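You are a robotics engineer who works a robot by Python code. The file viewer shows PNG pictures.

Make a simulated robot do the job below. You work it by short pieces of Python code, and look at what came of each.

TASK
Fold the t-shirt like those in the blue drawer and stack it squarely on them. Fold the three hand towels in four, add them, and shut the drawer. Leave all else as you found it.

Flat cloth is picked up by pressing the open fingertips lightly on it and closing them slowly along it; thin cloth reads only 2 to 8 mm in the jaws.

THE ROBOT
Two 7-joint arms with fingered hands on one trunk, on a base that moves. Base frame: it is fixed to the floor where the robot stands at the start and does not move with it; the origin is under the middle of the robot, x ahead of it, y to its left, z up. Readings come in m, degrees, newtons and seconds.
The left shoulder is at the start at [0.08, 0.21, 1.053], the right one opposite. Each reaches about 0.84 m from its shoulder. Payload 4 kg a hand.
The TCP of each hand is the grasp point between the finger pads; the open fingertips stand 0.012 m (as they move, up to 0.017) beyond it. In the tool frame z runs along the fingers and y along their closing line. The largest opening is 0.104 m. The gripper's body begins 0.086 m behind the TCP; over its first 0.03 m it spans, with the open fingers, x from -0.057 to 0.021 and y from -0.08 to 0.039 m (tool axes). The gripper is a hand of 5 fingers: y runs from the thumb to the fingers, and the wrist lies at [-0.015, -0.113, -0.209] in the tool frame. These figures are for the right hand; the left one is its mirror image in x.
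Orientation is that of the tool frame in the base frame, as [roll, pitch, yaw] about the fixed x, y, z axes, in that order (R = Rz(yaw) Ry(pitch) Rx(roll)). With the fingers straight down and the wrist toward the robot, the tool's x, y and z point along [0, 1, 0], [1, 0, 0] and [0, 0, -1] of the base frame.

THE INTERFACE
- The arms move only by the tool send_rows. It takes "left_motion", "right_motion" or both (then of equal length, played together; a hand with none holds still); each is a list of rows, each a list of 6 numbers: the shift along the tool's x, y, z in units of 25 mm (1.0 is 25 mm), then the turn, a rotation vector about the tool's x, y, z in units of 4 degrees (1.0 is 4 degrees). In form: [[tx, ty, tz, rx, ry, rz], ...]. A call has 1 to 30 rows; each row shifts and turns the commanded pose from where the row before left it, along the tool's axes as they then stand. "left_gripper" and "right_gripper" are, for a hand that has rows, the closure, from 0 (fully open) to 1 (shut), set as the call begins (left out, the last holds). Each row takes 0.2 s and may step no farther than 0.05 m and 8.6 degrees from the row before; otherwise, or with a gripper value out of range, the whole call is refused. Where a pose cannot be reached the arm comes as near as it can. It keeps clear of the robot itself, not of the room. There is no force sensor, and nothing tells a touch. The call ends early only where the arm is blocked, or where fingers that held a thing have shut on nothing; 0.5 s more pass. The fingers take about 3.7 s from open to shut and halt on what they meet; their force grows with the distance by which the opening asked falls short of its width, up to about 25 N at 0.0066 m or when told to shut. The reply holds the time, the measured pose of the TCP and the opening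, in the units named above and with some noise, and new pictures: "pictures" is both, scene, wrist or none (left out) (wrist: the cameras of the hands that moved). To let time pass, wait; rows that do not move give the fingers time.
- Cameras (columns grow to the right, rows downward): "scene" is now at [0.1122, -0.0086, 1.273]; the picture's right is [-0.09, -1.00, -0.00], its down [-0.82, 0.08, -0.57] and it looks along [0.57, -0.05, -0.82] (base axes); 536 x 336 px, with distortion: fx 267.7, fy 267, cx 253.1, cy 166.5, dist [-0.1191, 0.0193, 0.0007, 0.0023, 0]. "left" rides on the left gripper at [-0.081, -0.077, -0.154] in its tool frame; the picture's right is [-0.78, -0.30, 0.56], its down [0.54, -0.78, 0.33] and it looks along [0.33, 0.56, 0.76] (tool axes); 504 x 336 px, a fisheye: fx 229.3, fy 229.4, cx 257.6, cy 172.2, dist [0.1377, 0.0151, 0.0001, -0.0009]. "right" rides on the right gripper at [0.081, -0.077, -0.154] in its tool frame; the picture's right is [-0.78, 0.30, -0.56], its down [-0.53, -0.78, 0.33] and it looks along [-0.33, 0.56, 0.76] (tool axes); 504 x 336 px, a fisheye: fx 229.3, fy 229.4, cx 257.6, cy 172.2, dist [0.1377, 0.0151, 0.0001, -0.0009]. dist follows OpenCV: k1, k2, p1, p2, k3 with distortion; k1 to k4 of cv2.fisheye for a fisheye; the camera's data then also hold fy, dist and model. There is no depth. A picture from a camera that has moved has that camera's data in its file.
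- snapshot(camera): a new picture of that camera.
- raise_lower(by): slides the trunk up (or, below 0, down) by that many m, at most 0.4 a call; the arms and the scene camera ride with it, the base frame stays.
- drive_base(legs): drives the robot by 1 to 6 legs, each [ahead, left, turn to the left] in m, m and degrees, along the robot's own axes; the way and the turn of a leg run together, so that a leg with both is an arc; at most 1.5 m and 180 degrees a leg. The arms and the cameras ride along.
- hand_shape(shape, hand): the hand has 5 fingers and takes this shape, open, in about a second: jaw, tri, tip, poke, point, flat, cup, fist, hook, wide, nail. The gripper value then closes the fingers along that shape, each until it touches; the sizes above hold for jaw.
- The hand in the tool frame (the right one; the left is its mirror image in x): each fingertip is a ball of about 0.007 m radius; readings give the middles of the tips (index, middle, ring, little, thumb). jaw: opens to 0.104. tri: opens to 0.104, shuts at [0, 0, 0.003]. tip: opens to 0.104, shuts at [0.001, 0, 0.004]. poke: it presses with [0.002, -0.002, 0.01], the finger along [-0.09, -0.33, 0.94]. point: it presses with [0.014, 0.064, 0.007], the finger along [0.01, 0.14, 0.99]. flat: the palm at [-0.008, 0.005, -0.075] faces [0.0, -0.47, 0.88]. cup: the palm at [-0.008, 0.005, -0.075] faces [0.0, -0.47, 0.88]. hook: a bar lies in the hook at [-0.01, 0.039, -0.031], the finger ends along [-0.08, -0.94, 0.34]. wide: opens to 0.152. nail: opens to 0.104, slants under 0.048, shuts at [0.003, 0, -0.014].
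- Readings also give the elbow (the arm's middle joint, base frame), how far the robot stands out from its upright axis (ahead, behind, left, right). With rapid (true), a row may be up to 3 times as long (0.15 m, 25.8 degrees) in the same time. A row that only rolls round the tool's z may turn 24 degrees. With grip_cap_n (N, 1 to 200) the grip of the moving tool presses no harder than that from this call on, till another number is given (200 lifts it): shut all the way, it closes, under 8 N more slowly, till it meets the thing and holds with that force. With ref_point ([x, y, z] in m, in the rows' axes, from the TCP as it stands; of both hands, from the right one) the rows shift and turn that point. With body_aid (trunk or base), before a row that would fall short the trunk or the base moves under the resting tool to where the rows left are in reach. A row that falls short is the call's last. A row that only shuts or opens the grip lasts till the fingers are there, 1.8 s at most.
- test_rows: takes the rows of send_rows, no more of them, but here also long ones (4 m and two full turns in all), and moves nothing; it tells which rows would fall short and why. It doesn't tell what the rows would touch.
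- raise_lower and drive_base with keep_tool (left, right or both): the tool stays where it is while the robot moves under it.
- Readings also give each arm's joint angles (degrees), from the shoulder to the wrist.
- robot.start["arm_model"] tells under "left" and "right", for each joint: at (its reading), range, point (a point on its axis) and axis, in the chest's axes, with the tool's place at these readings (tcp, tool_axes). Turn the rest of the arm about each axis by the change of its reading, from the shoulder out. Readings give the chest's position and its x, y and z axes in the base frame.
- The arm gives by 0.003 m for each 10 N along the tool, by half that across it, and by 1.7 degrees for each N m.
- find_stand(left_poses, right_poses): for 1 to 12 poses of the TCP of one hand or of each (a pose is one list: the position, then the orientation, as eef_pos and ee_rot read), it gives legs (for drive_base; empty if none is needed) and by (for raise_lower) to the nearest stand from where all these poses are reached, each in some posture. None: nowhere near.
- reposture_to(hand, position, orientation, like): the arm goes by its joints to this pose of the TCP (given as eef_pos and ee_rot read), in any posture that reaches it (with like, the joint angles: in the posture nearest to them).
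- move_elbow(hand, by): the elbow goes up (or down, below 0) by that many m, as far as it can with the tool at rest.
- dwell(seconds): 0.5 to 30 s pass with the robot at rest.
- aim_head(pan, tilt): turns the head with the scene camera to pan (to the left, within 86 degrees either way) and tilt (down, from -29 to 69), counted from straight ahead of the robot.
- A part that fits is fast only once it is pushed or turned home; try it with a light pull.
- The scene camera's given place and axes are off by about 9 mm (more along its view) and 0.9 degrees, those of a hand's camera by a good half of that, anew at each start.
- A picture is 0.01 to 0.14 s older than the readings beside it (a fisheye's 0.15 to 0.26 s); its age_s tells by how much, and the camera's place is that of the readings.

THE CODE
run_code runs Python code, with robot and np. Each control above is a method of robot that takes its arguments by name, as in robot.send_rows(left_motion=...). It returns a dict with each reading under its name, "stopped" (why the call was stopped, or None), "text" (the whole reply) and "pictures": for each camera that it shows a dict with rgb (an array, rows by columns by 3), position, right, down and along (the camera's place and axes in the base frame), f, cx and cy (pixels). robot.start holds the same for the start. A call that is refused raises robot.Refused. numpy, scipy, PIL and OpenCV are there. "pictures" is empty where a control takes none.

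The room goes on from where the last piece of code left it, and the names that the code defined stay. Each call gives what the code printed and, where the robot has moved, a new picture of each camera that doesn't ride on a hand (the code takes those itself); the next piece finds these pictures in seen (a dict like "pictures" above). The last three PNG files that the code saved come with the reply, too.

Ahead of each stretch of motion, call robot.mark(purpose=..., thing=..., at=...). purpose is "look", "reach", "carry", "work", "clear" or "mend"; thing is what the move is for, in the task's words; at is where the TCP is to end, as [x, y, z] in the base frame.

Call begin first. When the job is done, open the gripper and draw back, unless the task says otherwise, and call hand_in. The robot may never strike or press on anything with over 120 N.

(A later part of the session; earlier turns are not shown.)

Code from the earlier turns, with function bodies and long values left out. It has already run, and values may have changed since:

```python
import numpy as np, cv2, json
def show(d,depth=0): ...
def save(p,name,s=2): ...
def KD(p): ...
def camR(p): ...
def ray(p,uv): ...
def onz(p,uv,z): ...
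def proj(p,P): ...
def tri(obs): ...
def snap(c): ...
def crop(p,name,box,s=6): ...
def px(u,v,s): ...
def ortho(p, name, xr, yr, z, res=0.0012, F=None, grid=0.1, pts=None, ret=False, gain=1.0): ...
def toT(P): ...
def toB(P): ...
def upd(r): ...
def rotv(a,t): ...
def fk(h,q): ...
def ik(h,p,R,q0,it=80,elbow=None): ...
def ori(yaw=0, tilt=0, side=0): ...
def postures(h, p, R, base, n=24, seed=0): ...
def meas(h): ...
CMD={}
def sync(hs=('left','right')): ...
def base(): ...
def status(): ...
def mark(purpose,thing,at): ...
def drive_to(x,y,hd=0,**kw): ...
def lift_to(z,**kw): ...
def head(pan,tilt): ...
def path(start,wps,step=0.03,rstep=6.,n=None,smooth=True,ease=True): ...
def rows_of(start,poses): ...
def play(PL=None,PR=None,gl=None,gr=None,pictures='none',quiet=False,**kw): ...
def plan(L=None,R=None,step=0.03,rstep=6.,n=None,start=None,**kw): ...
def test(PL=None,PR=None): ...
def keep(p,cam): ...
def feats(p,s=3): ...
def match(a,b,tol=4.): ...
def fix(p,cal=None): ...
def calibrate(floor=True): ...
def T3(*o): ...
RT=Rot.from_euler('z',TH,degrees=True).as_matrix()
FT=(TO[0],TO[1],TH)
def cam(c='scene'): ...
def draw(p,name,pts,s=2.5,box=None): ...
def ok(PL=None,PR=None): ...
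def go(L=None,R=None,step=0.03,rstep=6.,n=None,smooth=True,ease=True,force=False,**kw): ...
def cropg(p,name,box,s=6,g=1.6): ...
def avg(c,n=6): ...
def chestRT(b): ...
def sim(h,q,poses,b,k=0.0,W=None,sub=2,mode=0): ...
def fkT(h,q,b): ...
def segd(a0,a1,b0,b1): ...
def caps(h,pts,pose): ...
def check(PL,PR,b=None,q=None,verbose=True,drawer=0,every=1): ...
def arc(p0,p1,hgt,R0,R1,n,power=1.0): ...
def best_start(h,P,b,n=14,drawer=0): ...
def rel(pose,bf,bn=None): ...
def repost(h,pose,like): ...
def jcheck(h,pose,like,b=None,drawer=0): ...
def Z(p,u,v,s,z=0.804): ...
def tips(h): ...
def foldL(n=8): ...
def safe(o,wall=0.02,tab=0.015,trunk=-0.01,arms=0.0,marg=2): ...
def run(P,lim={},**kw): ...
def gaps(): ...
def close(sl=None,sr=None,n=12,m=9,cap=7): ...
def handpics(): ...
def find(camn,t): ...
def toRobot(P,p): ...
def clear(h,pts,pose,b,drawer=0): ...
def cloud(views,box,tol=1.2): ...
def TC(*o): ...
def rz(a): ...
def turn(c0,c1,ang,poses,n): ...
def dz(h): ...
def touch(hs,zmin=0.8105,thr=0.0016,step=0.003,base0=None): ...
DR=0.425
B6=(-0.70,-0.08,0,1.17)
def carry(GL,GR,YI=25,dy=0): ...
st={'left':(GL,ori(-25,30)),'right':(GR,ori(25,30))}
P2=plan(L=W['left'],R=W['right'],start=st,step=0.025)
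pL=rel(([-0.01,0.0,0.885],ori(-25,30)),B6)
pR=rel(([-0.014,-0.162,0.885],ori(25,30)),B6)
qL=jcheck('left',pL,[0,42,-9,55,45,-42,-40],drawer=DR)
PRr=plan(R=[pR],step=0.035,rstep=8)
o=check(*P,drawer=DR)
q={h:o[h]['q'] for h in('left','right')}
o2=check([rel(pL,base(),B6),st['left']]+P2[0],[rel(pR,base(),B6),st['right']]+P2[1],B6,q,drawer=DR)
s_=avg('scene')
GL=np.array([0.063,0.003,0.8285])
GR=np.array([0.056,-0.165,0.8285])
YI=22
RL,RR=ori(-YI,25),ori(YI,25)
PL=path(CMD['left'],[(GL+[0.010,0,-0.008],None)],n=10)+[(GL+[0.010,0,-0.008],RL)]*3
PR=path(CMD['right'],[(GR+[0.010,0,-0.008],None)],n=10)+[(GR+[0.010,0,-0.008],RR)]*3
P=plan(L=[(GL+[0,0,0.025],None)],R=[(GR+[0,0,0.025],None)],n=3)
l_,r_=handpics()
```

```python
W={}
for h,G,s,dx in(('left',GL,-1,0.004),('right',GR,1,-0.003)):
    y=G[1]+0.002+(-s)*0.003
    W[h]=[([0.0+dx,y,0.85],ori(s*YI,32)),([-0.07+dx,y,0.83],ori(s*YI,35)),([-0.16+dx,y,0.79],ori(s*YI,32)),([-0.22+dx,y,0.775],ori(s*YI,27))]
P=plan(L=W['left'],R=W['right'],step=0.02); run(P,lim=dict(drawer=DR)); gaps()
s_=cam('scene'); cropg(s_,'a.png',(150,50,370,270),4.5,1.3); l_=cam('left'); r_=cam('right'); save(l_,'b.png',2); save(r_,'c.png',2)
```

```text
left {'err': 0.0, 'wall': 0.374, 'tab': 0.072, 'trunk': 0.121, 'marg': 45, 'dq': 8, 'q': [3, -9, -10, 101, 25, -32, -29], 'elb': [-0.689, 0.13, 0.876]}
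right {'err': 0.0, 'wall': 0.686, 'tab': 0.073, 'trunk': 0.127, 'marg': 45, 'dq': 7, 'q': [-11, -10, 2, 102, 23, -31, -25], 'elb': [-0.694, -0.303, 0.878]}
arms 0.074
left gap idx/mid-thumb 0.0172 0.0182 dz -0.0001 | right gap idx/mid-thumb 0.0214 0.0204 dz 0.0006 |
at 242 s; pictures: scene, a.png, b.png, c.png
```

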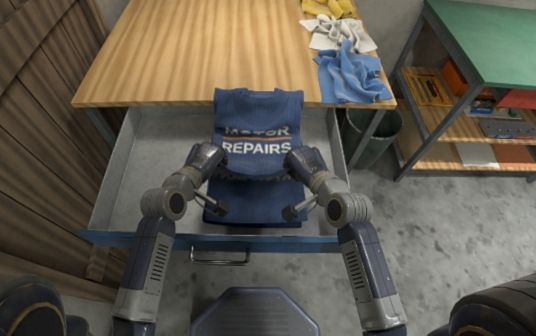

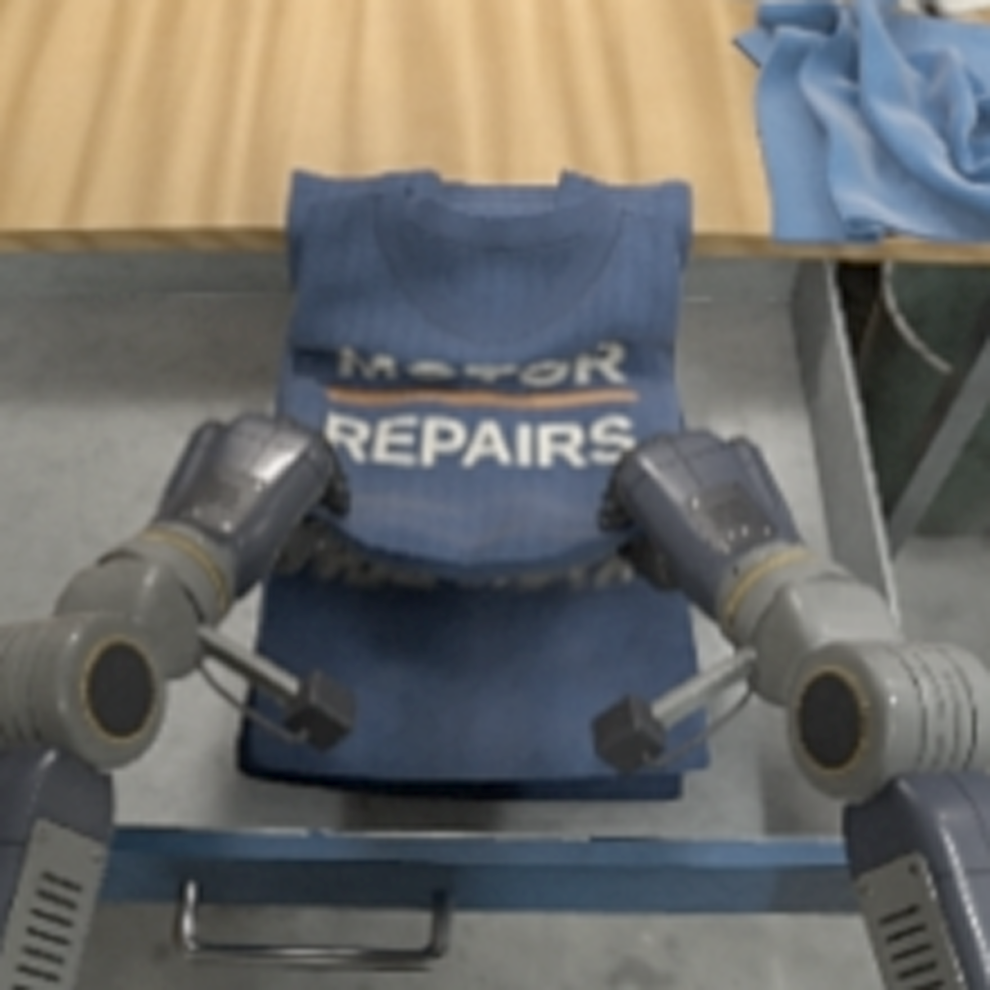

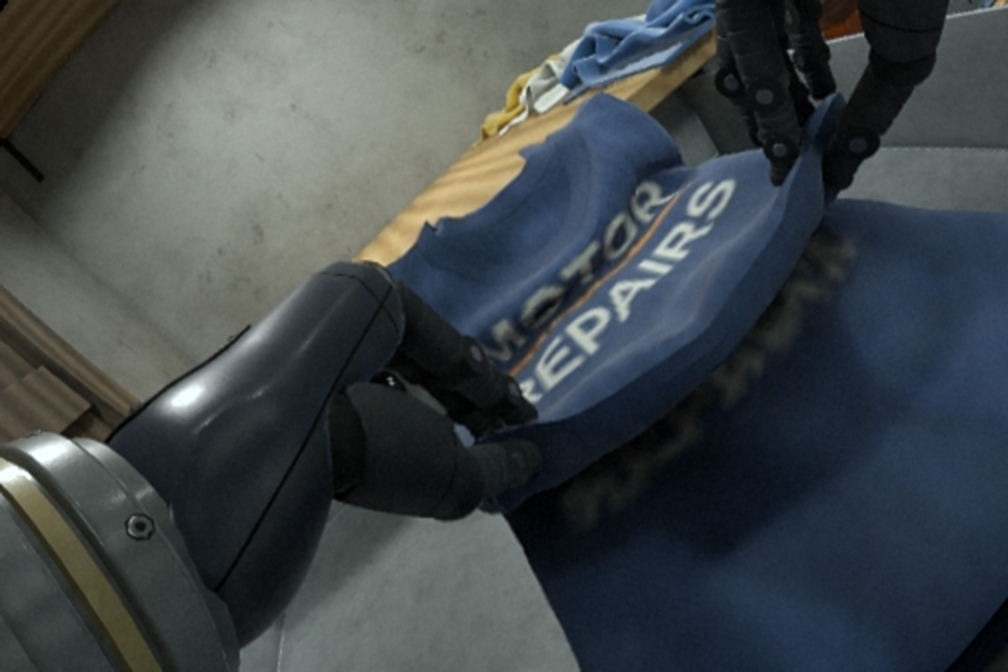

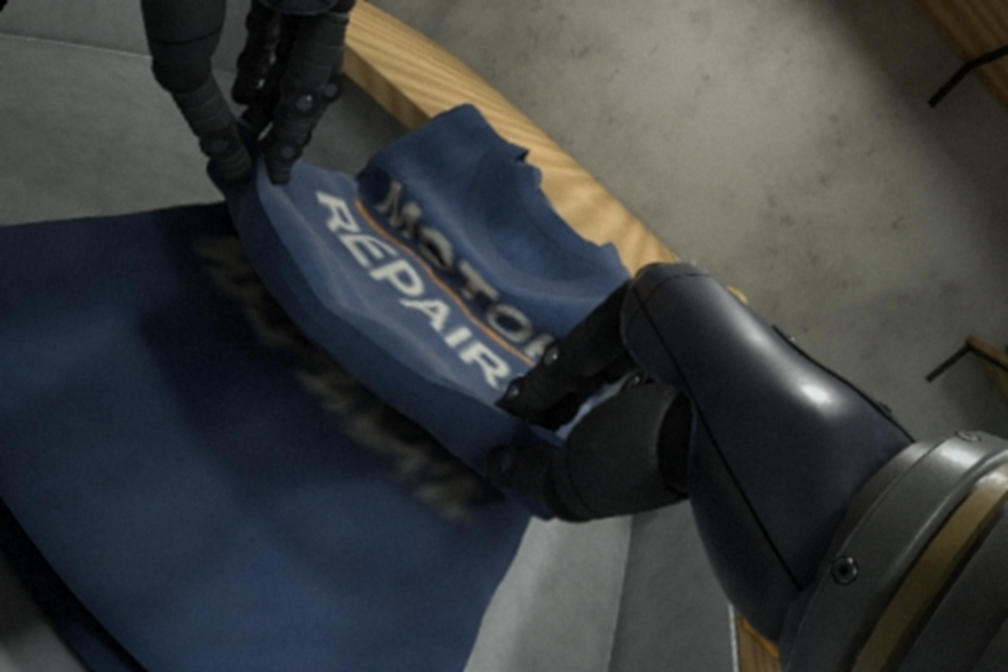

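```python
W={}
for h,G,s,dx in(('left',GL,-1,0.004),('right',GR,1,-0.003)):
    y=G[1]+0.002+(-s)*0.003
    W[h]=[([-0.26+dx,y,0.768],ori(s*YI,23)),([-0.297+dx,y,0.758],ori(s*YI,17))]
P=plan(L=W['left'],R=W['right'],step=0.012); run(P,lim=dict(drawer=DR)); gaps()
s_=cam('scene'); ortho(s_,'a.png',(-0.47,0.1),(-0.35,0.2),0.725,F=FT,res=0.0006,grid=0.05,gain=1.4); l_=cam('left'); r_=cam('right'); save(l_,'b.png',2); save(r_,'c.png',2)
```

```text
left {'err': 0.0, 'wall': 0.381, 'tab': 0.055, 'trunk': 0.089, 'marg': 36, 'dq': 2, 'q': [4, -19, -13, 111, 13, -40, -22], 'elb': [-0.741, 0.126, 0.893]}
right {'err': 0.0, 'wall': 0.681, 'tab': 0.049, 'trunk': 0.108, 'marg': 35, 'dq': 2, 'q': [-9, -20, -5, 112, 10, -39, -15], 'elb': [-0.744, -0.309, 0.895]}
arms 0.065
left gap idx/mid-thumb 0.0172 0.0182 dz 0.0007 | right gap idx/mid-thumb 0.0209 0.0204 dz 0.0009 |
at 248 s; pictures: scene, a.png, b.png, c.png
```

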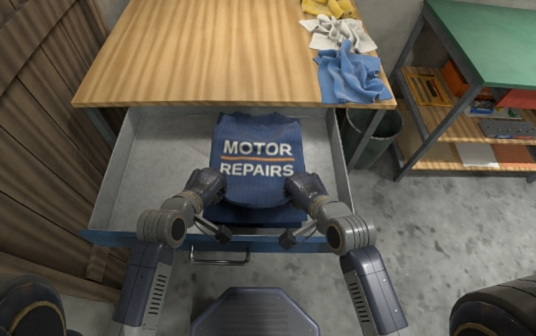

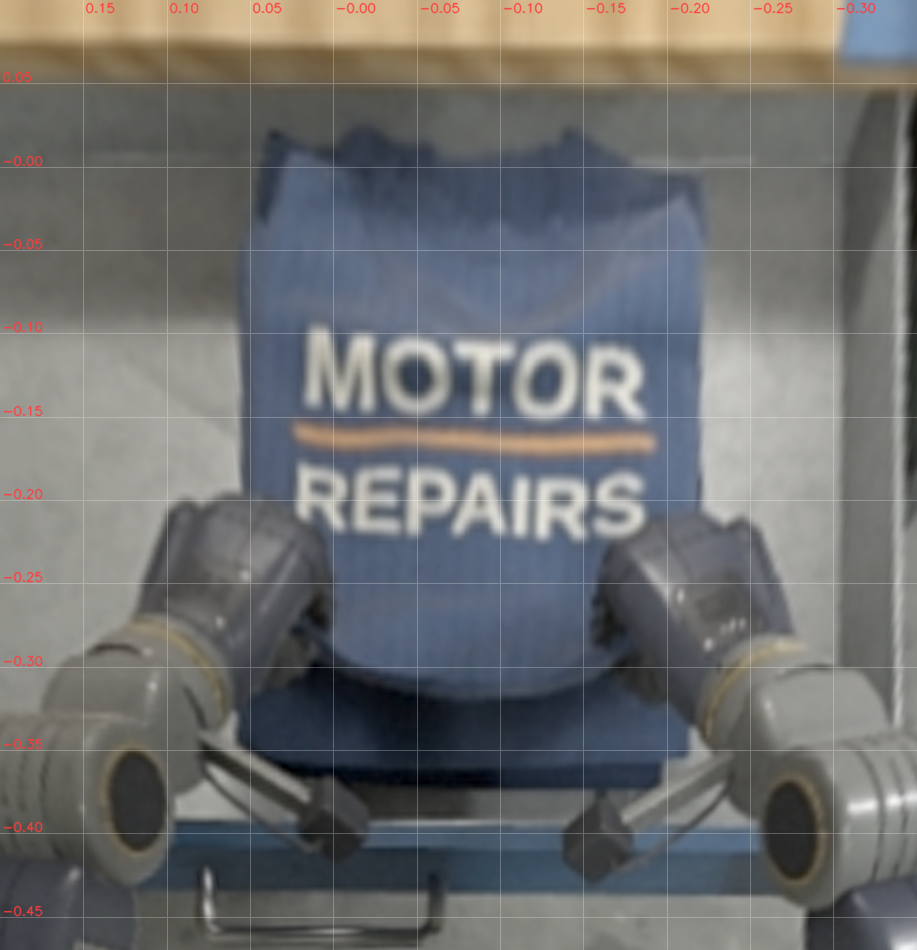

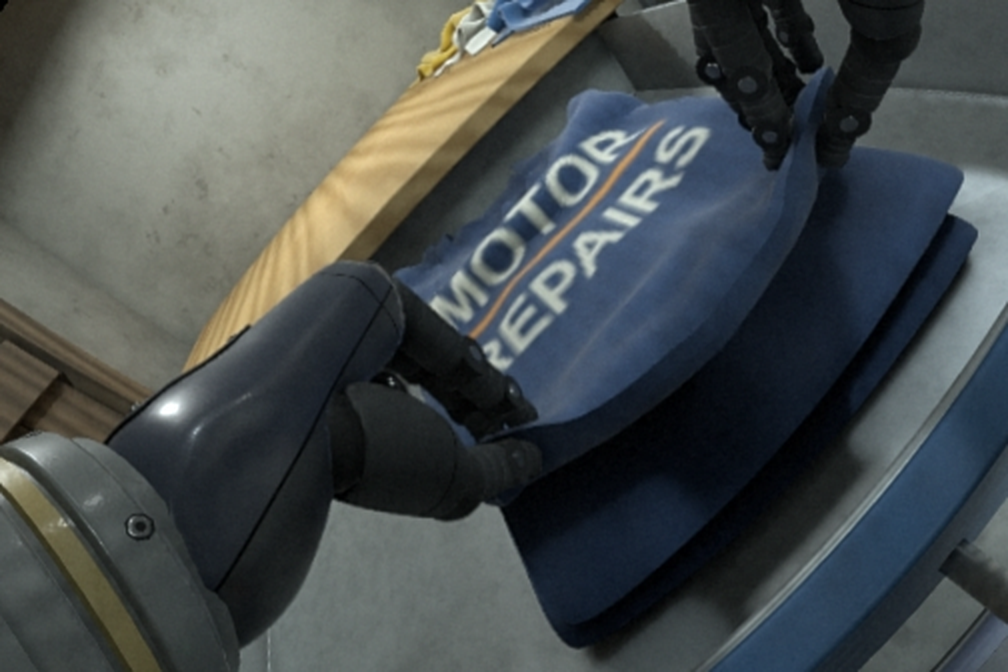

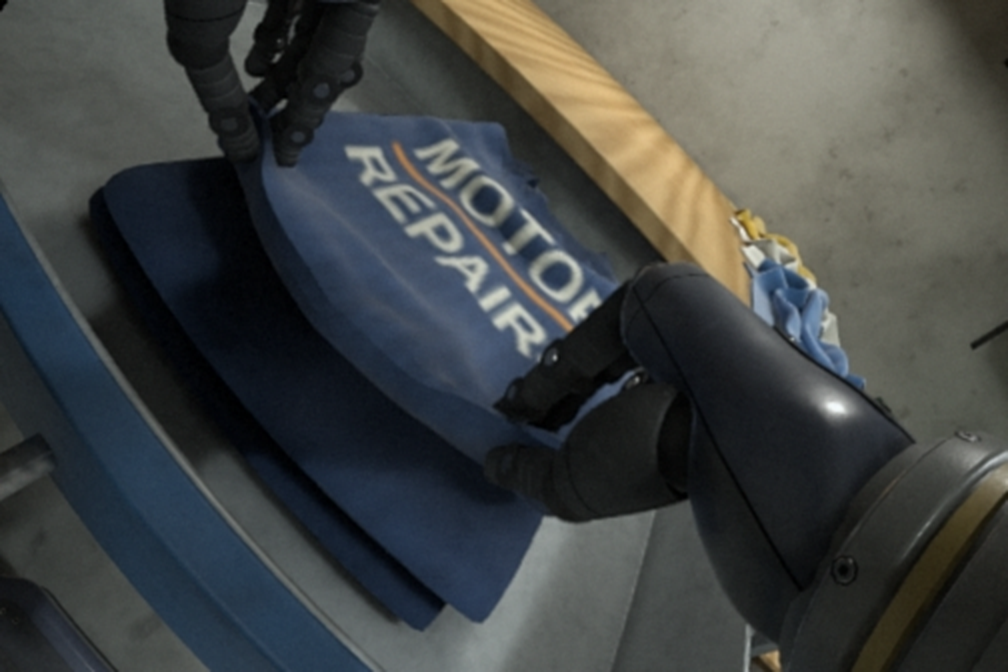

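```python
yl=CMD['left'][0][1]+0.003; yr=CMD['right'][0][1]+0.003
P=plan(L=[([-0.316,yl,0.740],ori(-YI,20))],R=[([-0.319,yr,0.740],ori(YI,20))],n=5); run(P,lim=dict(drawer=DR,tab=0.01)); gaps()
mark('clear','folded t-shirt',[-0.33,-0.08,0.88])
pl,Rl=CMD['left']; pr,Rr=CMD['right']
r=play(path(CMD['left'],[(pl+[-0.004,0,0.008],None)],n=6),path(CMD['right'],[(pr+[-0.004,0,0.008],None)],n=6),gl=0.55,gr=0.55,grip_cap_n=200)
P=plan(L=[(pl+[-0.022,0.006,0.05],None),([-0.31,0.10,0.87],ori(-30,20))],R=[(pr+[-0.022,-0.006,0.05],None),([-0.31,-0.26,0.87],ori(30,20))],step=0.03); run(P,lim=dict(drawer=DR,tab=0.01)); status()
s_=avg('scene'); ortho(s_,'a.png',(-0.47,0.1),(-0.35,0.2),0.728,F=FT,res=0.0006,grid=0.05,gain=1.4); l_=avg('left'); r_=avg('right'); save(l_,'b.png',2); save(r_,'c.png',2)
print(cloud([s_,l_,r_],[(-0.4,0.03),(-0.22,0.06),(0.7,0.8)]).round(3))
```

```text
left {'err': 0.0, 'wall': 0.38, 'tab': 0.021, 'trunk': 0.081, 'marg': 36, 'dq': 3, 'q': [1, -26, -9, 110, 20, -30, -29], 'elb': [-0.773, 0.132, 0.909]}
right {'err': 0.0, 'wall': 0.681, 'tab': 0.019, 'trunk': 0.105, 'marg': 35, 'dq': 3, 'q': [-10, -26, -4, 110, 12, -28, -17], 'elb': [-0.77, -0.317, 0.909]}
arms 0.065
left gap idx/mid-thumb 0.0172 0.0182 dz 0.0014 | right gap idx/mid-thumb 0.0209 0.0204 dz 0.0017 | 
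left {'err': 0.0, 'wall': 0.318, 'tab': 0.03, 'trunk': 0.072, 'marg': 18, 'dq': 11, 'q': [1, -13, 20, 127, 45, -74, -44], 'elb': [-0.707, 0.123, 0.881]}
right {'err': 0.0, 'wall': 0.681, 'tab': 0.029, 'trunk': 0.083, 'marg': 17, 'dq': 11, 'q': [-15, -15, 33, 127, 47, -71, -41], 'elb': [-0.714, -0.303, 0.884]}
arms 0.071
t 257.1 base [-0.701 -0.08   0.1    1.17 ] stands [0.45, 0.27, 0.34, 0.34]
left [-0.3098  0.0997  0.8706] z [ 0.3  -0.17 -0.94] y [ 0.81 -0.47  0.34] w 0.047 err [ 0.0002 -0.0003  0.0006] q [2, -12, 19, 128, 45, -74, -44] elb [-0.71  0.12  0.88]
right [-0.3099 -0.2595  0.8712] z [ 0.3   0.17 -0.94] y [0.82 0.47 0.34] w 0.0473 err [0.0001 0.0005 0.0012] q [-15, -14, 33, 128, 46, -71, -41] elb [-0.71 -0.3   0.88]
[[-0.211  0.017  0.736]
 [-0.155  0.019  0.737]
 [-0.233  0.009  0.735]
 [-0.2    0.01   0.736]
 [-0.164  0.012  0.737]
 [-0.14   0.006  0.743]
 [-0.165  0.004  0.737]
 [-0.126  0.005  0.745]
 [-0.237 -0.002  0.736]
 [-0.167 -0.004  0.738]
 [-0.229 -0.008  0.736]
 [-0.145 -0.006  0.746]
 [-0.145 -0.006  0.746]
 [-0.206 -0.009  0.74 ]
 [-0.225 -0.018  0.736]
 [-0.146 -0.019  0.749]
 [-0.232 -0.025  0.737]
 [-0.232 -0.025  0.737]
 [-0.219 -0.025  0.74 ]
 [-0.172 -0.029  0.736]
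 [-0.239 -0.033  0.736]
 [-0.227 -0.033  0.74 ]
 [-0.232 -0.039  0.737]
 [-0.165 -0.038  0.738]
 [-0.221 -0.04   0.741]
 [-0.238 -0.048  0.735]
 [-0.222 -0.058  0.739]
 [-0.166 -0.06   0.74 ]
 [-0.166 -0.06   0.74 ]
 [-0.24  -0.074  0.74 ]
 [-0.249 -0.074  0.738]
 [-0.161 -0.075  0.748]
 [-0.15  -0.077  0.758]
 [-0.169 -0.086  0.74 ]
 [-0.169 -0.086  0.74 ]
 [-0.215 -0.087  0.739]
 [-0.154 -0.088  0.758]
 [-0.213 -0.099  0.745]
 [-0.151 -0.1    0.759]
 [-0.154 -0.115  0.756]
 [-0.184 -0.115  0.742]
 [-0.161 -0.124  0.748]
 [-0.253 -0.122  0.74 ]
 [-0.219 -0.125  0.742]
 [-0.141 -0.131  0.759]
 [-0.179 -0.141  0.741]
 [-0.235 -0.15   0.743]
 [-0.15  -0.154  0.751]
 [-0.225 -0.157  0.747]
 [-0.254 -0.172  0.748]
 [-0.166 -0.18   0.742]
 [-0.166  0.004  0.738]
 [-0.167 -0.004  0.738]
 [-0.245 -0.011  0.735]
 [-0.168 -0.019  0.738]
 [-0.232 -0.025  0.737]
 [-0.24  -0.033  0.736]
 [-0.233 -0.039  0.738]
 [-0.222 -0.04   0.742]
 [-0.149 -0.038  0.754]
 [-0.238 -0.047  0.736]
 [-0.231 -0.049  0.738]
 [-0.246 -0.05   0.733]
 [-0.222 -0.057  0.739]
 [-0.151 -0.059  0.755]
 [-0.242 -0.061  0.739]
 [-0.166 -0.06   0.741]
 [-0.166 -0.06   0.741]
 [-0.16  -0.074  0.747]
 [-0.21  -0.075  0.744]
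 [-0.227 -0.086  0.741]
 [-0.17  -0.086  0.741]
 [-0.17  -0.086  0.741]
 [-0.217 -0.087  0.74 ]
 [-0.144 -0.092  0.761]
 [-0.213 -0.099  0.746]
 [-0.152 -0.099  0.759]
 [-0.168 -0.111  0.741]
 [-0.161 -0.123  0.748]
 [-0.244 -0.122  0.741]
 [-0.252 -0.123  0.739]
 [-0.22  -0.124  0.743]
 [-0.242 -0.131  0.74 ]
 [-0.179 -0.141  0.741]
 [-0.183 -0.151  0.742]
 [-0.15  -0.153  0.751]
 [-0.141 -0.156  0.754]
 [-0.225 -0.157  0.744]
 [-0.244 -0.157  0.745]
 [-0.154 -0.162  0.743]
 [-0.179 -0.163  0.745]
 [-0.139 -0.167  0.749]
 [-0.224 -0.166  0.747]
 [-0.221 -0.173  0.75 ]
 [-0.254 -0.173  0.747]
 [-0.23  -0.177  0.751]
 [-0.166 -0.061  0.741]
 [-0.166 -0.061  0.741]
 [-0.158 -0.087  0.759]
 [-0.164 -0.075  0.749]
 [-0.153 -0.099  0.76 ]
 [-0.171 -0.086  0.741]
 [-0.171 -0.086  0.741]
 [-0.174 -0.084  0.734]
 [-0.162 -0.123  0.748]
 [-0.144 -0.156  0.755]
 [-0.233 -0.025  0.737]
 [-0.238 -0.017  0.736]
 [-0.152 -0.153  0.752]
 [-0.159 -0.156  0.726]
 [-0.248 -0.17   0.74 ]]
at 257 s; pictures: scene, a.png, b.png, c.png
```

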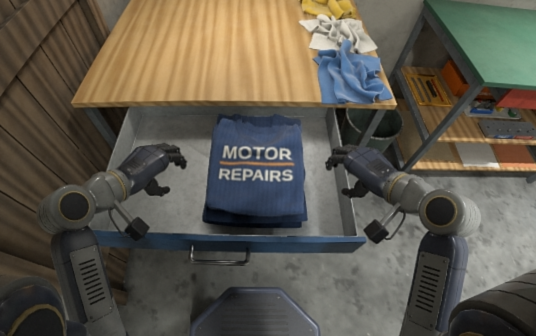

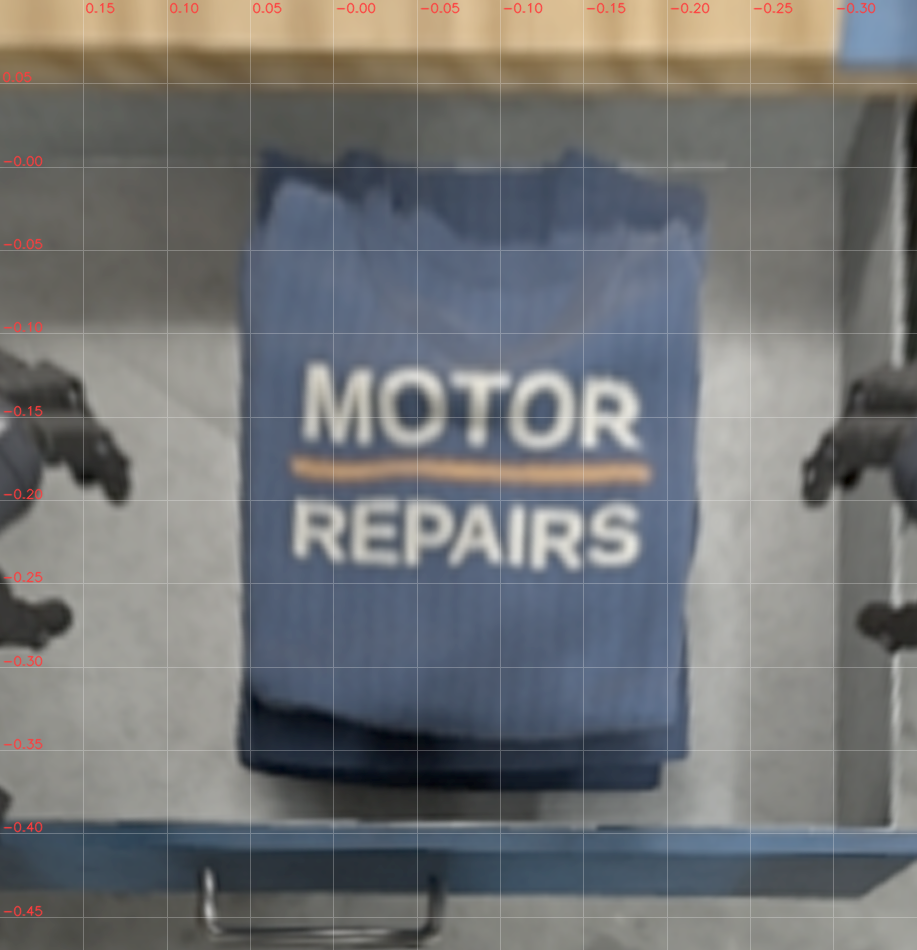

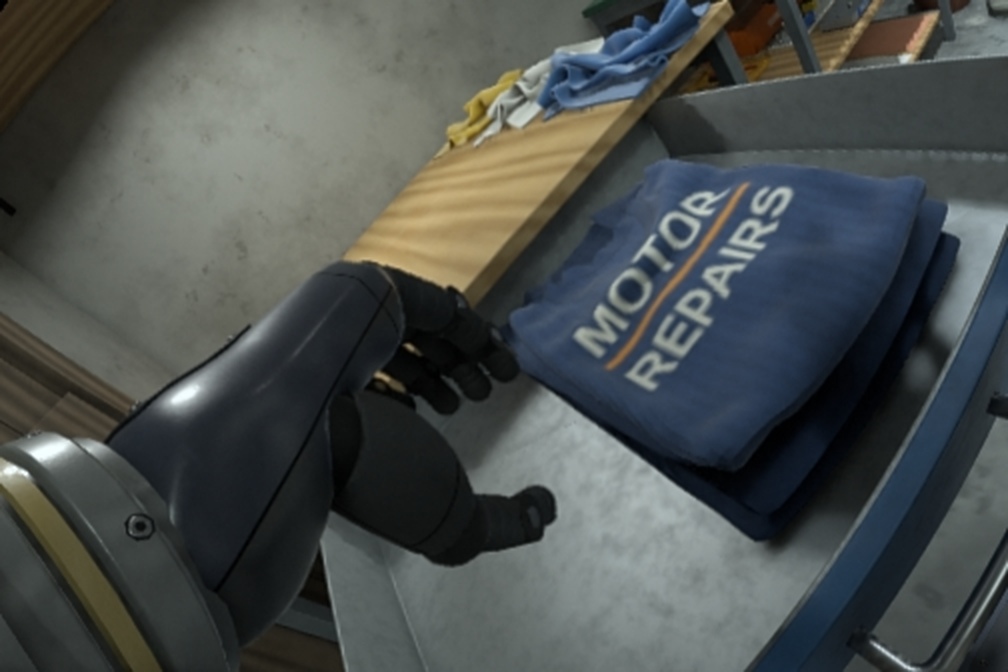

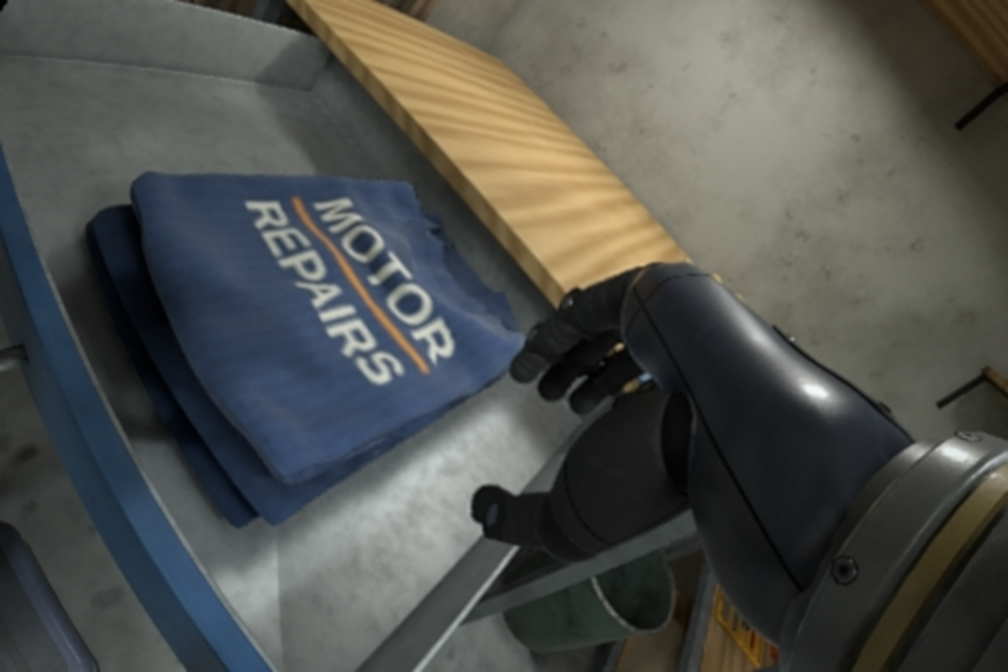

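```python
cropg(l_,'a.png',(240,60,500,290),5,1.7); cropg(r_,'b.png',(30,70,290,280),5,1.7); cropg(s_,'c.png',(190,100,320,240),8,1.6)
```

```text
at 257 s; pictures: a.png, b.png, c.png
```

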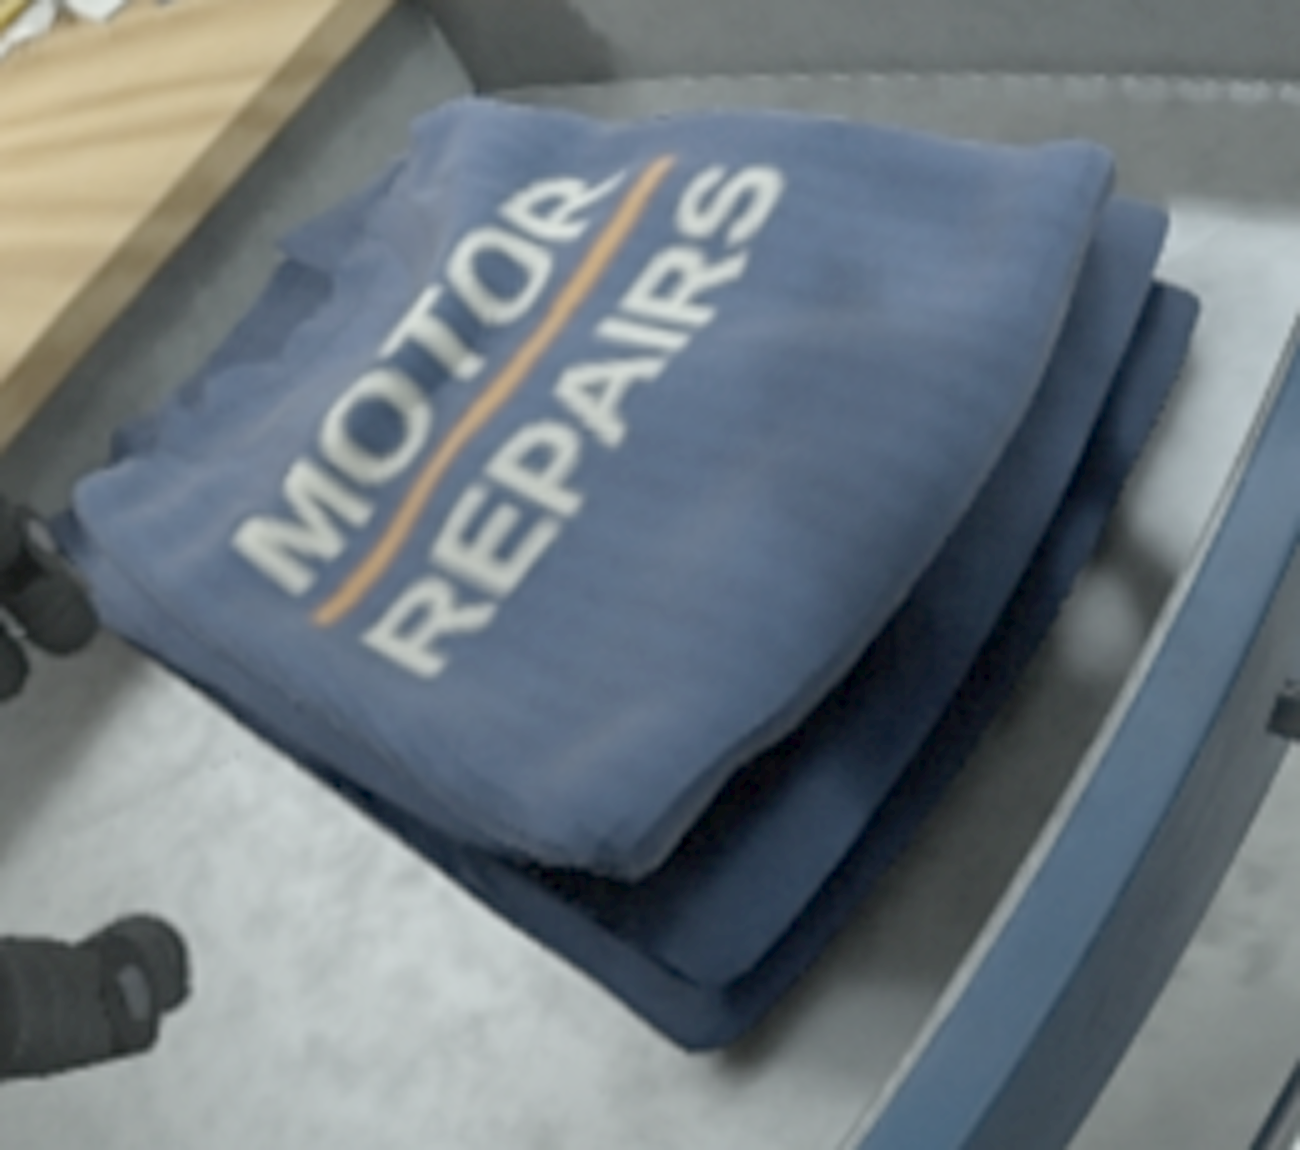

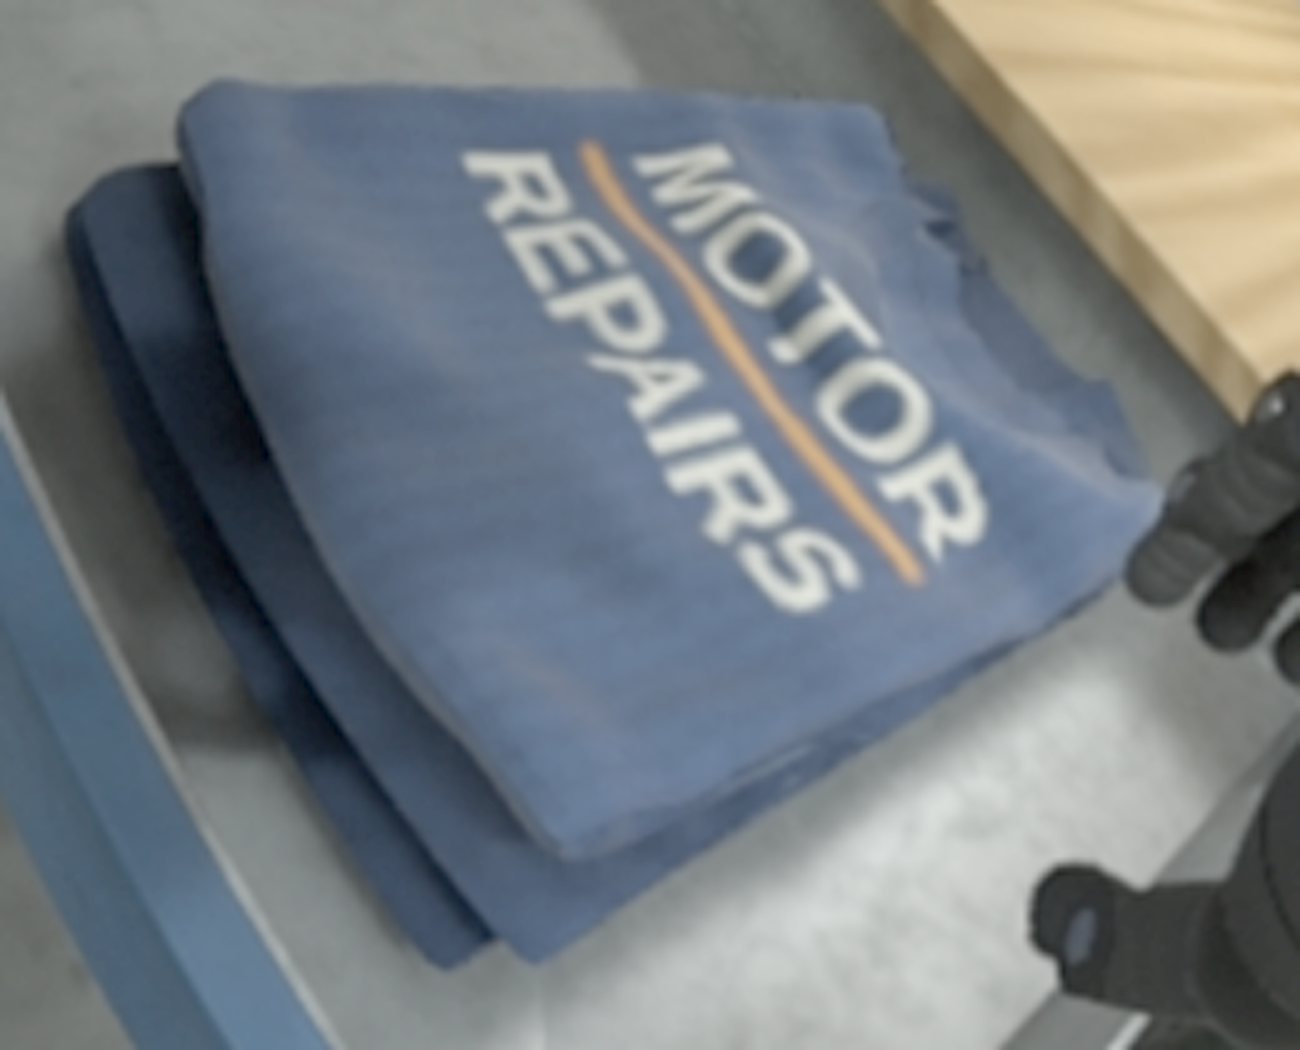

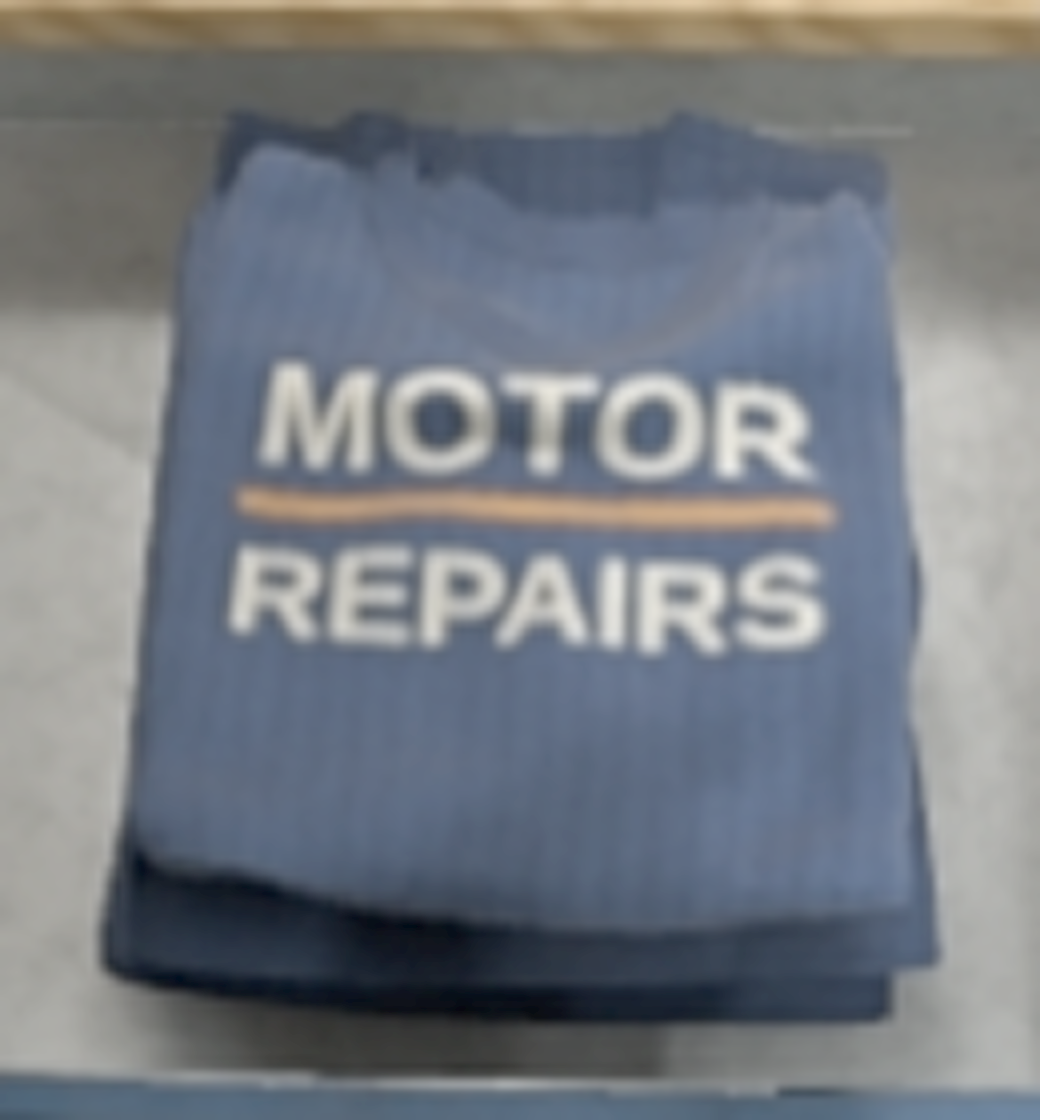

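```python
A=(s_,(190,100),8); Bl=(l_,(240,60),5); Cr=(r_,(30,70),5)
print('fold L',TC(A+(140,845),Bl+(625,860),Cr+(205,88)))
print('fold R',TC(A+(905,905),Bl+(1108,150),Cr+(565,850)))
print('stack L',TC(A+(125,962),Bl+(715,985),Cr+(92,190)))
print('stack R',TC(A+(938,962),Bl+(1165,210),Cr+(535,962)))
print('stack2 R',TC(A+(888,1015),Bl+(1197,297),Cr+(447,968)))
print('shoulder L',TC(A+(262,148),Bl+(75,488),Cr+(872,107)))
print('shoulder R',TC(A+(845,193),Bl+(450,103),Cr+(1160,487)))
print('hem flap R',TC(A+(680,115),Bl+(277,243),Cr+(1112,380)))
print('neck',TC(A+(565,362),Cr+(885,340)))
def edge_z(p,uv,x):
    d=RT.T@ray(p,uv); o=toT(p['position']); return (o+d*(x-o[0])/d[0]).round(4)
print('underside',edge_z(l_,[240+160/5,60+262/5],0),edge_z(r_,[30+1100/5,70+262/5],0),'top',edge_z(l_,[240+130/5,60+250/5],0),edge_z(r_,[30+1120/5,70+235/5],0))
```

```text
fold L (array([-0.325,  0.042,  0.752]), [[0.4, -0.0], [-3.7, -1.9], [-3.1, 1.0]])
fold R (array([-0.34 , -0.201,  0.744]), [[0.5, -0.2], [0.6, 0.6], [0.1, -1.1]])
stack L (array([-0.348,  0.05 ,  0.711]), [[0.8, -0.7], [-0.1, 1.4], [-1.0, -0.3]])
stack R (array([-0.348, -0.216,  0.711]), [[0.0, 0.1], [0.1, 0.1], [0.2, -0.3]])
stack2 R (array([-0.359, -0.202,  0.691]), [[0.3, 0.1], [-0.3, 0.1], [-0.2, -0.4]])
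shoulder L (array([-0.039,  0.023,  0.758]), [[-0.0, 0.5], [-0.5, -0.0], [0.4, 0.1]])
shoulder R (array([-0.076, -0.202,  0.766]), [[1.3, 2.6], [-4.1, -0.2], [0.1, 0.1]])
hem flap R (array([-0.001, -0.139,  0.738]), [[-0.3, -0.1], [-0.1, -0.4], [-0.2, 0.4]])
neck (array([-0.129, -0.094,  0.746]), [[0.2, -0.3], [-0.5, -0.0]])
underside [ 0.     -0.0867  0.776 ] [ 0.     -0.0979  0.7745] top [ 0.     -0.0794  0.7912] [ 0.     -0.0967  0.7909]
at 257 s; pictures: none, as the robot has not moved
```

```python
mark('reach','blue drawer front',[-0.44,0.12,0.735])
PU=ori(0,35)
P=plan(L=[([-0.42,0.12,0.86],ori(-15,25)),([-0.465,0.12,0.80],ori(-5,32)),([-0.452,0.12,0.735],PU)],R=[([-0.30,-0.27,0.93],ori(30,15))],step=0.03,rstep=7)
o=check(*P,drawer=DR)
for r in best_start('left',[(np.array([-0.452,0.12,0.735]),PU)],base(),16,drawer=DR)[:5]: print(r)
```

```text
left {'err': 0.0, 'wall': 0.318, 'tab': 0.05, 'trunk': -0.114, 'marg': 1, 'dq': 23, 'q': [49, -57, 7, 105, 105, -54, -128], 'elb': [-0.795, -0.067, 1.022]}
right {'err': 0.0, 'wall': 0.784, 'tab': 0.142, 'trunk': 0.113, 'marg': 16, 'dq': 3, 'q': [-13, 8, 37, 131, 36, -99, -36], 'elb': [-0.602, -0.272, 0.871]}
arms 0.164
(np.float64(0.07438683705144648), array([-86., -54.,  -9., 105., -81., -84., 128.]), array([0.128, 0.05 , 0.14 ]), 12, np.float64(0.0), array([-0.64 ,  0.384,  1.008]))
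(np.float64(0.06796599097252255), array([-58., -57.,  -7., 105., -99., -61., 127.]), array([0.158, 0.05 , 0.14 ]), 9, np.float64(0.0), array([-0.762,  0.354,  1.023]))
(np.float64(0.06275506916595976), array([-23., -60.,  -3., 105.,  46.,  34., -35.]), array([0.275, 0.05 , 0.106]), 6, np.float64(0.0), array([-0.871,  0.237,  1.035]))
(np.float64(0.062215960057787054), array([  2., -60.,   1., 105.,  -6.,  26.,   6.]), array([0.381, 0.05 , 0.057]), 6, np.float64(0.0), array([-0.893,  0.121,  1.036]))
(np.float64(0.06211992657930134), array([-11., -60.,  -1., 105.,  23.,  28., -18.]), array([0.331, 0.05 , 0.083]), 6, np.float64(0.0), array([-0.889,  0.18 ,  1.037]))
at 257 s; pictures: none, as the robot has not moved
```

```python
bn=base()
for bx,bz in((-0.70,1.25),(-0.76,1.25),(-0.78,1.22)):
  b=(bx,-0.08,0,bz); s0={h:rel(CMD[h],bn,b) for h in CMD}
  for yw,tl,y in((0,35,0.12),(-25,30,0.12),(0,25,0.15),(-40,25,0.10)):
    PU=ori(yw,tl)
    P=plan(L=[([-0.46,y,0.86],PU),([-0.452,y,0.735],PU)],start=s0,step=0.03,rstep=7)
    o=check(*P,b,verbose=False,drawer=DR)['left']; print(bx,bz,yw,tl,{k:np.round(v,2).tolist() for k,v in o.items()})
```

```text
-0.7 1.25 0 35 {'err': 0.0, 'wall': 0.32, 'tab': 0.05, 'trunk': -0.11, 'marg': 1.0, 'dq': 22.4, 'q': [45.81, -46.64, 7.0, 86.13, 112.04, -55.0, -139.1], 'elb': [-0.78, -0.04, 1.06]}
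-0.7 1.25 -25 30 {'err': 0.0, 'wall': 0.3, 'tab': 0.04, 'trunk': -0.02, 'marg': 11.76, 'dq': 12.27, 'q': [20.29, -39.59, 17.85, 88.83, 98.0, -59.33, -122.21], 'elb': [-0.81, 0.05, 1.03]}
-0.7 1.25 0 25 {'err': 0.0, 'wall': 0.32, 'tab': 0.04, 'trunk': -0.07, 'marg': 2.49, 'dq': 13.03, 'q': [33.59, -47.07, 8.43, 95.06, 103.75, -38.63, -122.21], 'elb': [-0.81, -0.0, 1.06]}
-0.7 1.25 -40 25 {'err': 0.0, 'wall': 0.29, 'tab': 0.02, 'trunk': 0.02, 'marg': 15.5, 'dq': 9.98, 'q': [9.78, -36.44, 20.26, 91.76, 86.42, -62.77, -113.75], 'elb': [-0.81, 0.09, 1.02]}
-0.76 1.25 0 35 {'err': 0.0, 'wall': 0.32, 'tab': 0.05, 'trunk': -0.06, 'marg': 9.97, 'dq': 32.26, 'q': [37.92, -41.08, -1.37, 86.6, 118.27, -39.94, -139.25], 'elb': [-0.85, 0.0, 1.04]}
-0.76 1.25 -25 30 {'err': 0.0, 'wall': 0.3, 'tab': 0.04, 'trunk': 0.01, 'marg': 18.66, 'dq': 11.8, 'q': [15.09, -32.37, 14.89, 87.95, 94.9, -51.44, -114.84], 'elb': [-0.85, 0.08, 1.01]}
-0.76 1.25 0 25 {'err': 0.0, 'wall': 0.32, 'tab': 0.04, 'trunk': 0.0, 'marg': 13.69, 'dq': 18.21, 'q': [18.35, -40.07, 4.25, 94.7, 106.36, -21.17, -115.58], 'elb': [-0.88, 0.06, 1.03]}
-0.76 1.25 -40 25 {'err': 0.0, 'wall': 0.29, 'tab': 0.02, 'trunk': 0.04, 'marg': 19.22, 'dq': 9.88, 'q': [5.74, -27.59, 19.59, 89.32, 81.51, -59.4, -105.75], 'elb': [-0.84, 0.11, 0.99]}
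-0.78 1.22 0 35 {'err': 0.0, 'wall': 0.26, 'tab': 0.05, 'trunk': 0.03, 'marg': 10.77, 'dq': 28.05, 'q': [-35.04, -42.63, 5.09, 93.8, 62.93, 32.18, -44.57], 'elb': [-0.88, 0.25, 1.01]}
-0.78 1.22 -25 30 {'err': 0.0, 'wall': 0.3, 'tab': 0.04, 'trunk': 0.02, 'marg': 18.69, 'dq': 12.11, 'q': [12.75, -32.24, 14.73, 94.37, 90.4, -48.95, -106.05], 'elb': [-0.87, 0.09, 0.98]}
-0.78 1.22 0 25 {'err': 0.0, 'wall': 0.32, 'tab': 0.04, 'trunk': -0.0, 'marg': 14.6, 'dq': 12.33, 'q': [-17.36, -42.52, 10.7, 101.13, 70.77, 5.14, -59.91], 'elb': [-0.91, 0.19, 1.01]}
-0.78 1.22 -40 25 {'err': 0.0, 'wall': 0.29, 'tab': 0.02, 'trunk': 0.05, 'marg': 19.3, 'dq': 9.91, 'q': [5.12, -26.25, 19.66, 94.91, 77.27, -60.21, -97.75], 'elb': [-0.85, 0.11, 0.96]}
at 257 s; pictures: none, as the robot has not moved
```

```python
lift_to(1.25)
PU=ori(-32,33)
P=plan(L=[([-0.465,0.13,0.86],PU),([-0.462,0.13,0.722],PU)],step=0.03,rstep=7)
run(P,lim=dict(drawer=DR,trunk=-0.015),gl=1,grip_cap_n=200); status()
mark('work','blue drawer',[-0.03,0.13,0.722])
b=base(); r=drive_to(b[0]+0.06,b[1],b[2]); status()
l_=avg('left'); s_=cam('scene'); save(l_,'a.png',2.5); cropg(s_,'b.png',(150,60,370,260),4.5,1.4)
```

```text
left {'err': 0.0, 'wall': 0.267, 'tab': 0.038, 'trunk': -0.009, 'marg': 16, 'dq': 12, 'q': [16, -34, 26, 81, 97, -71, -126], 'elb': [-0.796, 0.072, 1.01]}
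right {'err': 0.0, 'wall': 0.796, 'tab': 0.216, 'trunk': 0.112, 'marg': 20, 'dq': 0, 'q': [-16, -15, 34, 127, 46, -71, -41], 'elb': [-0.715, -0.304, 0.964]}
arms 0.269
t 261.5 base [-0.701 -0.08   0.1    1.25 ] stands [0.45, 0.27, 0.39, 0.34]
left [-0.4624  0.1296  0.7226] z [ 0.46 -0.29 -0.84] y [ 0.71 -0.44  0.54] w 0.0 err [-0.0004 -0.0004  0.0006] q [13, -35, 26, 81, 100, -69, -126] elb [-0.8   0.08  1.01]
right [-0.3103 -0.2597  0.9509] z [ 0.3   0.17 -0.94] y [0.82 0.47 0.34] w 0.0473 err [-0.0003 -0.      0.0013] q [-16, -15, 34, 128, 46, -71, -40] elb [-0.72 -0.31  0.96]
t 265.8 base [-0.641 -0.079 -0.3    1.25 ] stands [0.45, 0.27, 0.39, 0.34]
left [-0.4091  0.1288  0.723 ] z [ 0.47 -0.28 -0.83] y [ 0.71 -0.44  0.55] w 0.0 err [0. 0. 0.] q [14, -35, 26, 80, 101, -70, -128] elb [-0.75  0.08  1.02]
right [-0.2524 -0.26    0.9516] z [ 0.3   0.17 -0.94] y [0.82 0.47 0.34] w 0.0473 err [0. 0. 0.] q [-16, -15, 34, 128, 46, -71, -40] elb [-0.66 -0.31  0.96]
at 266 s; pictures: scene, a.png, b.png
```

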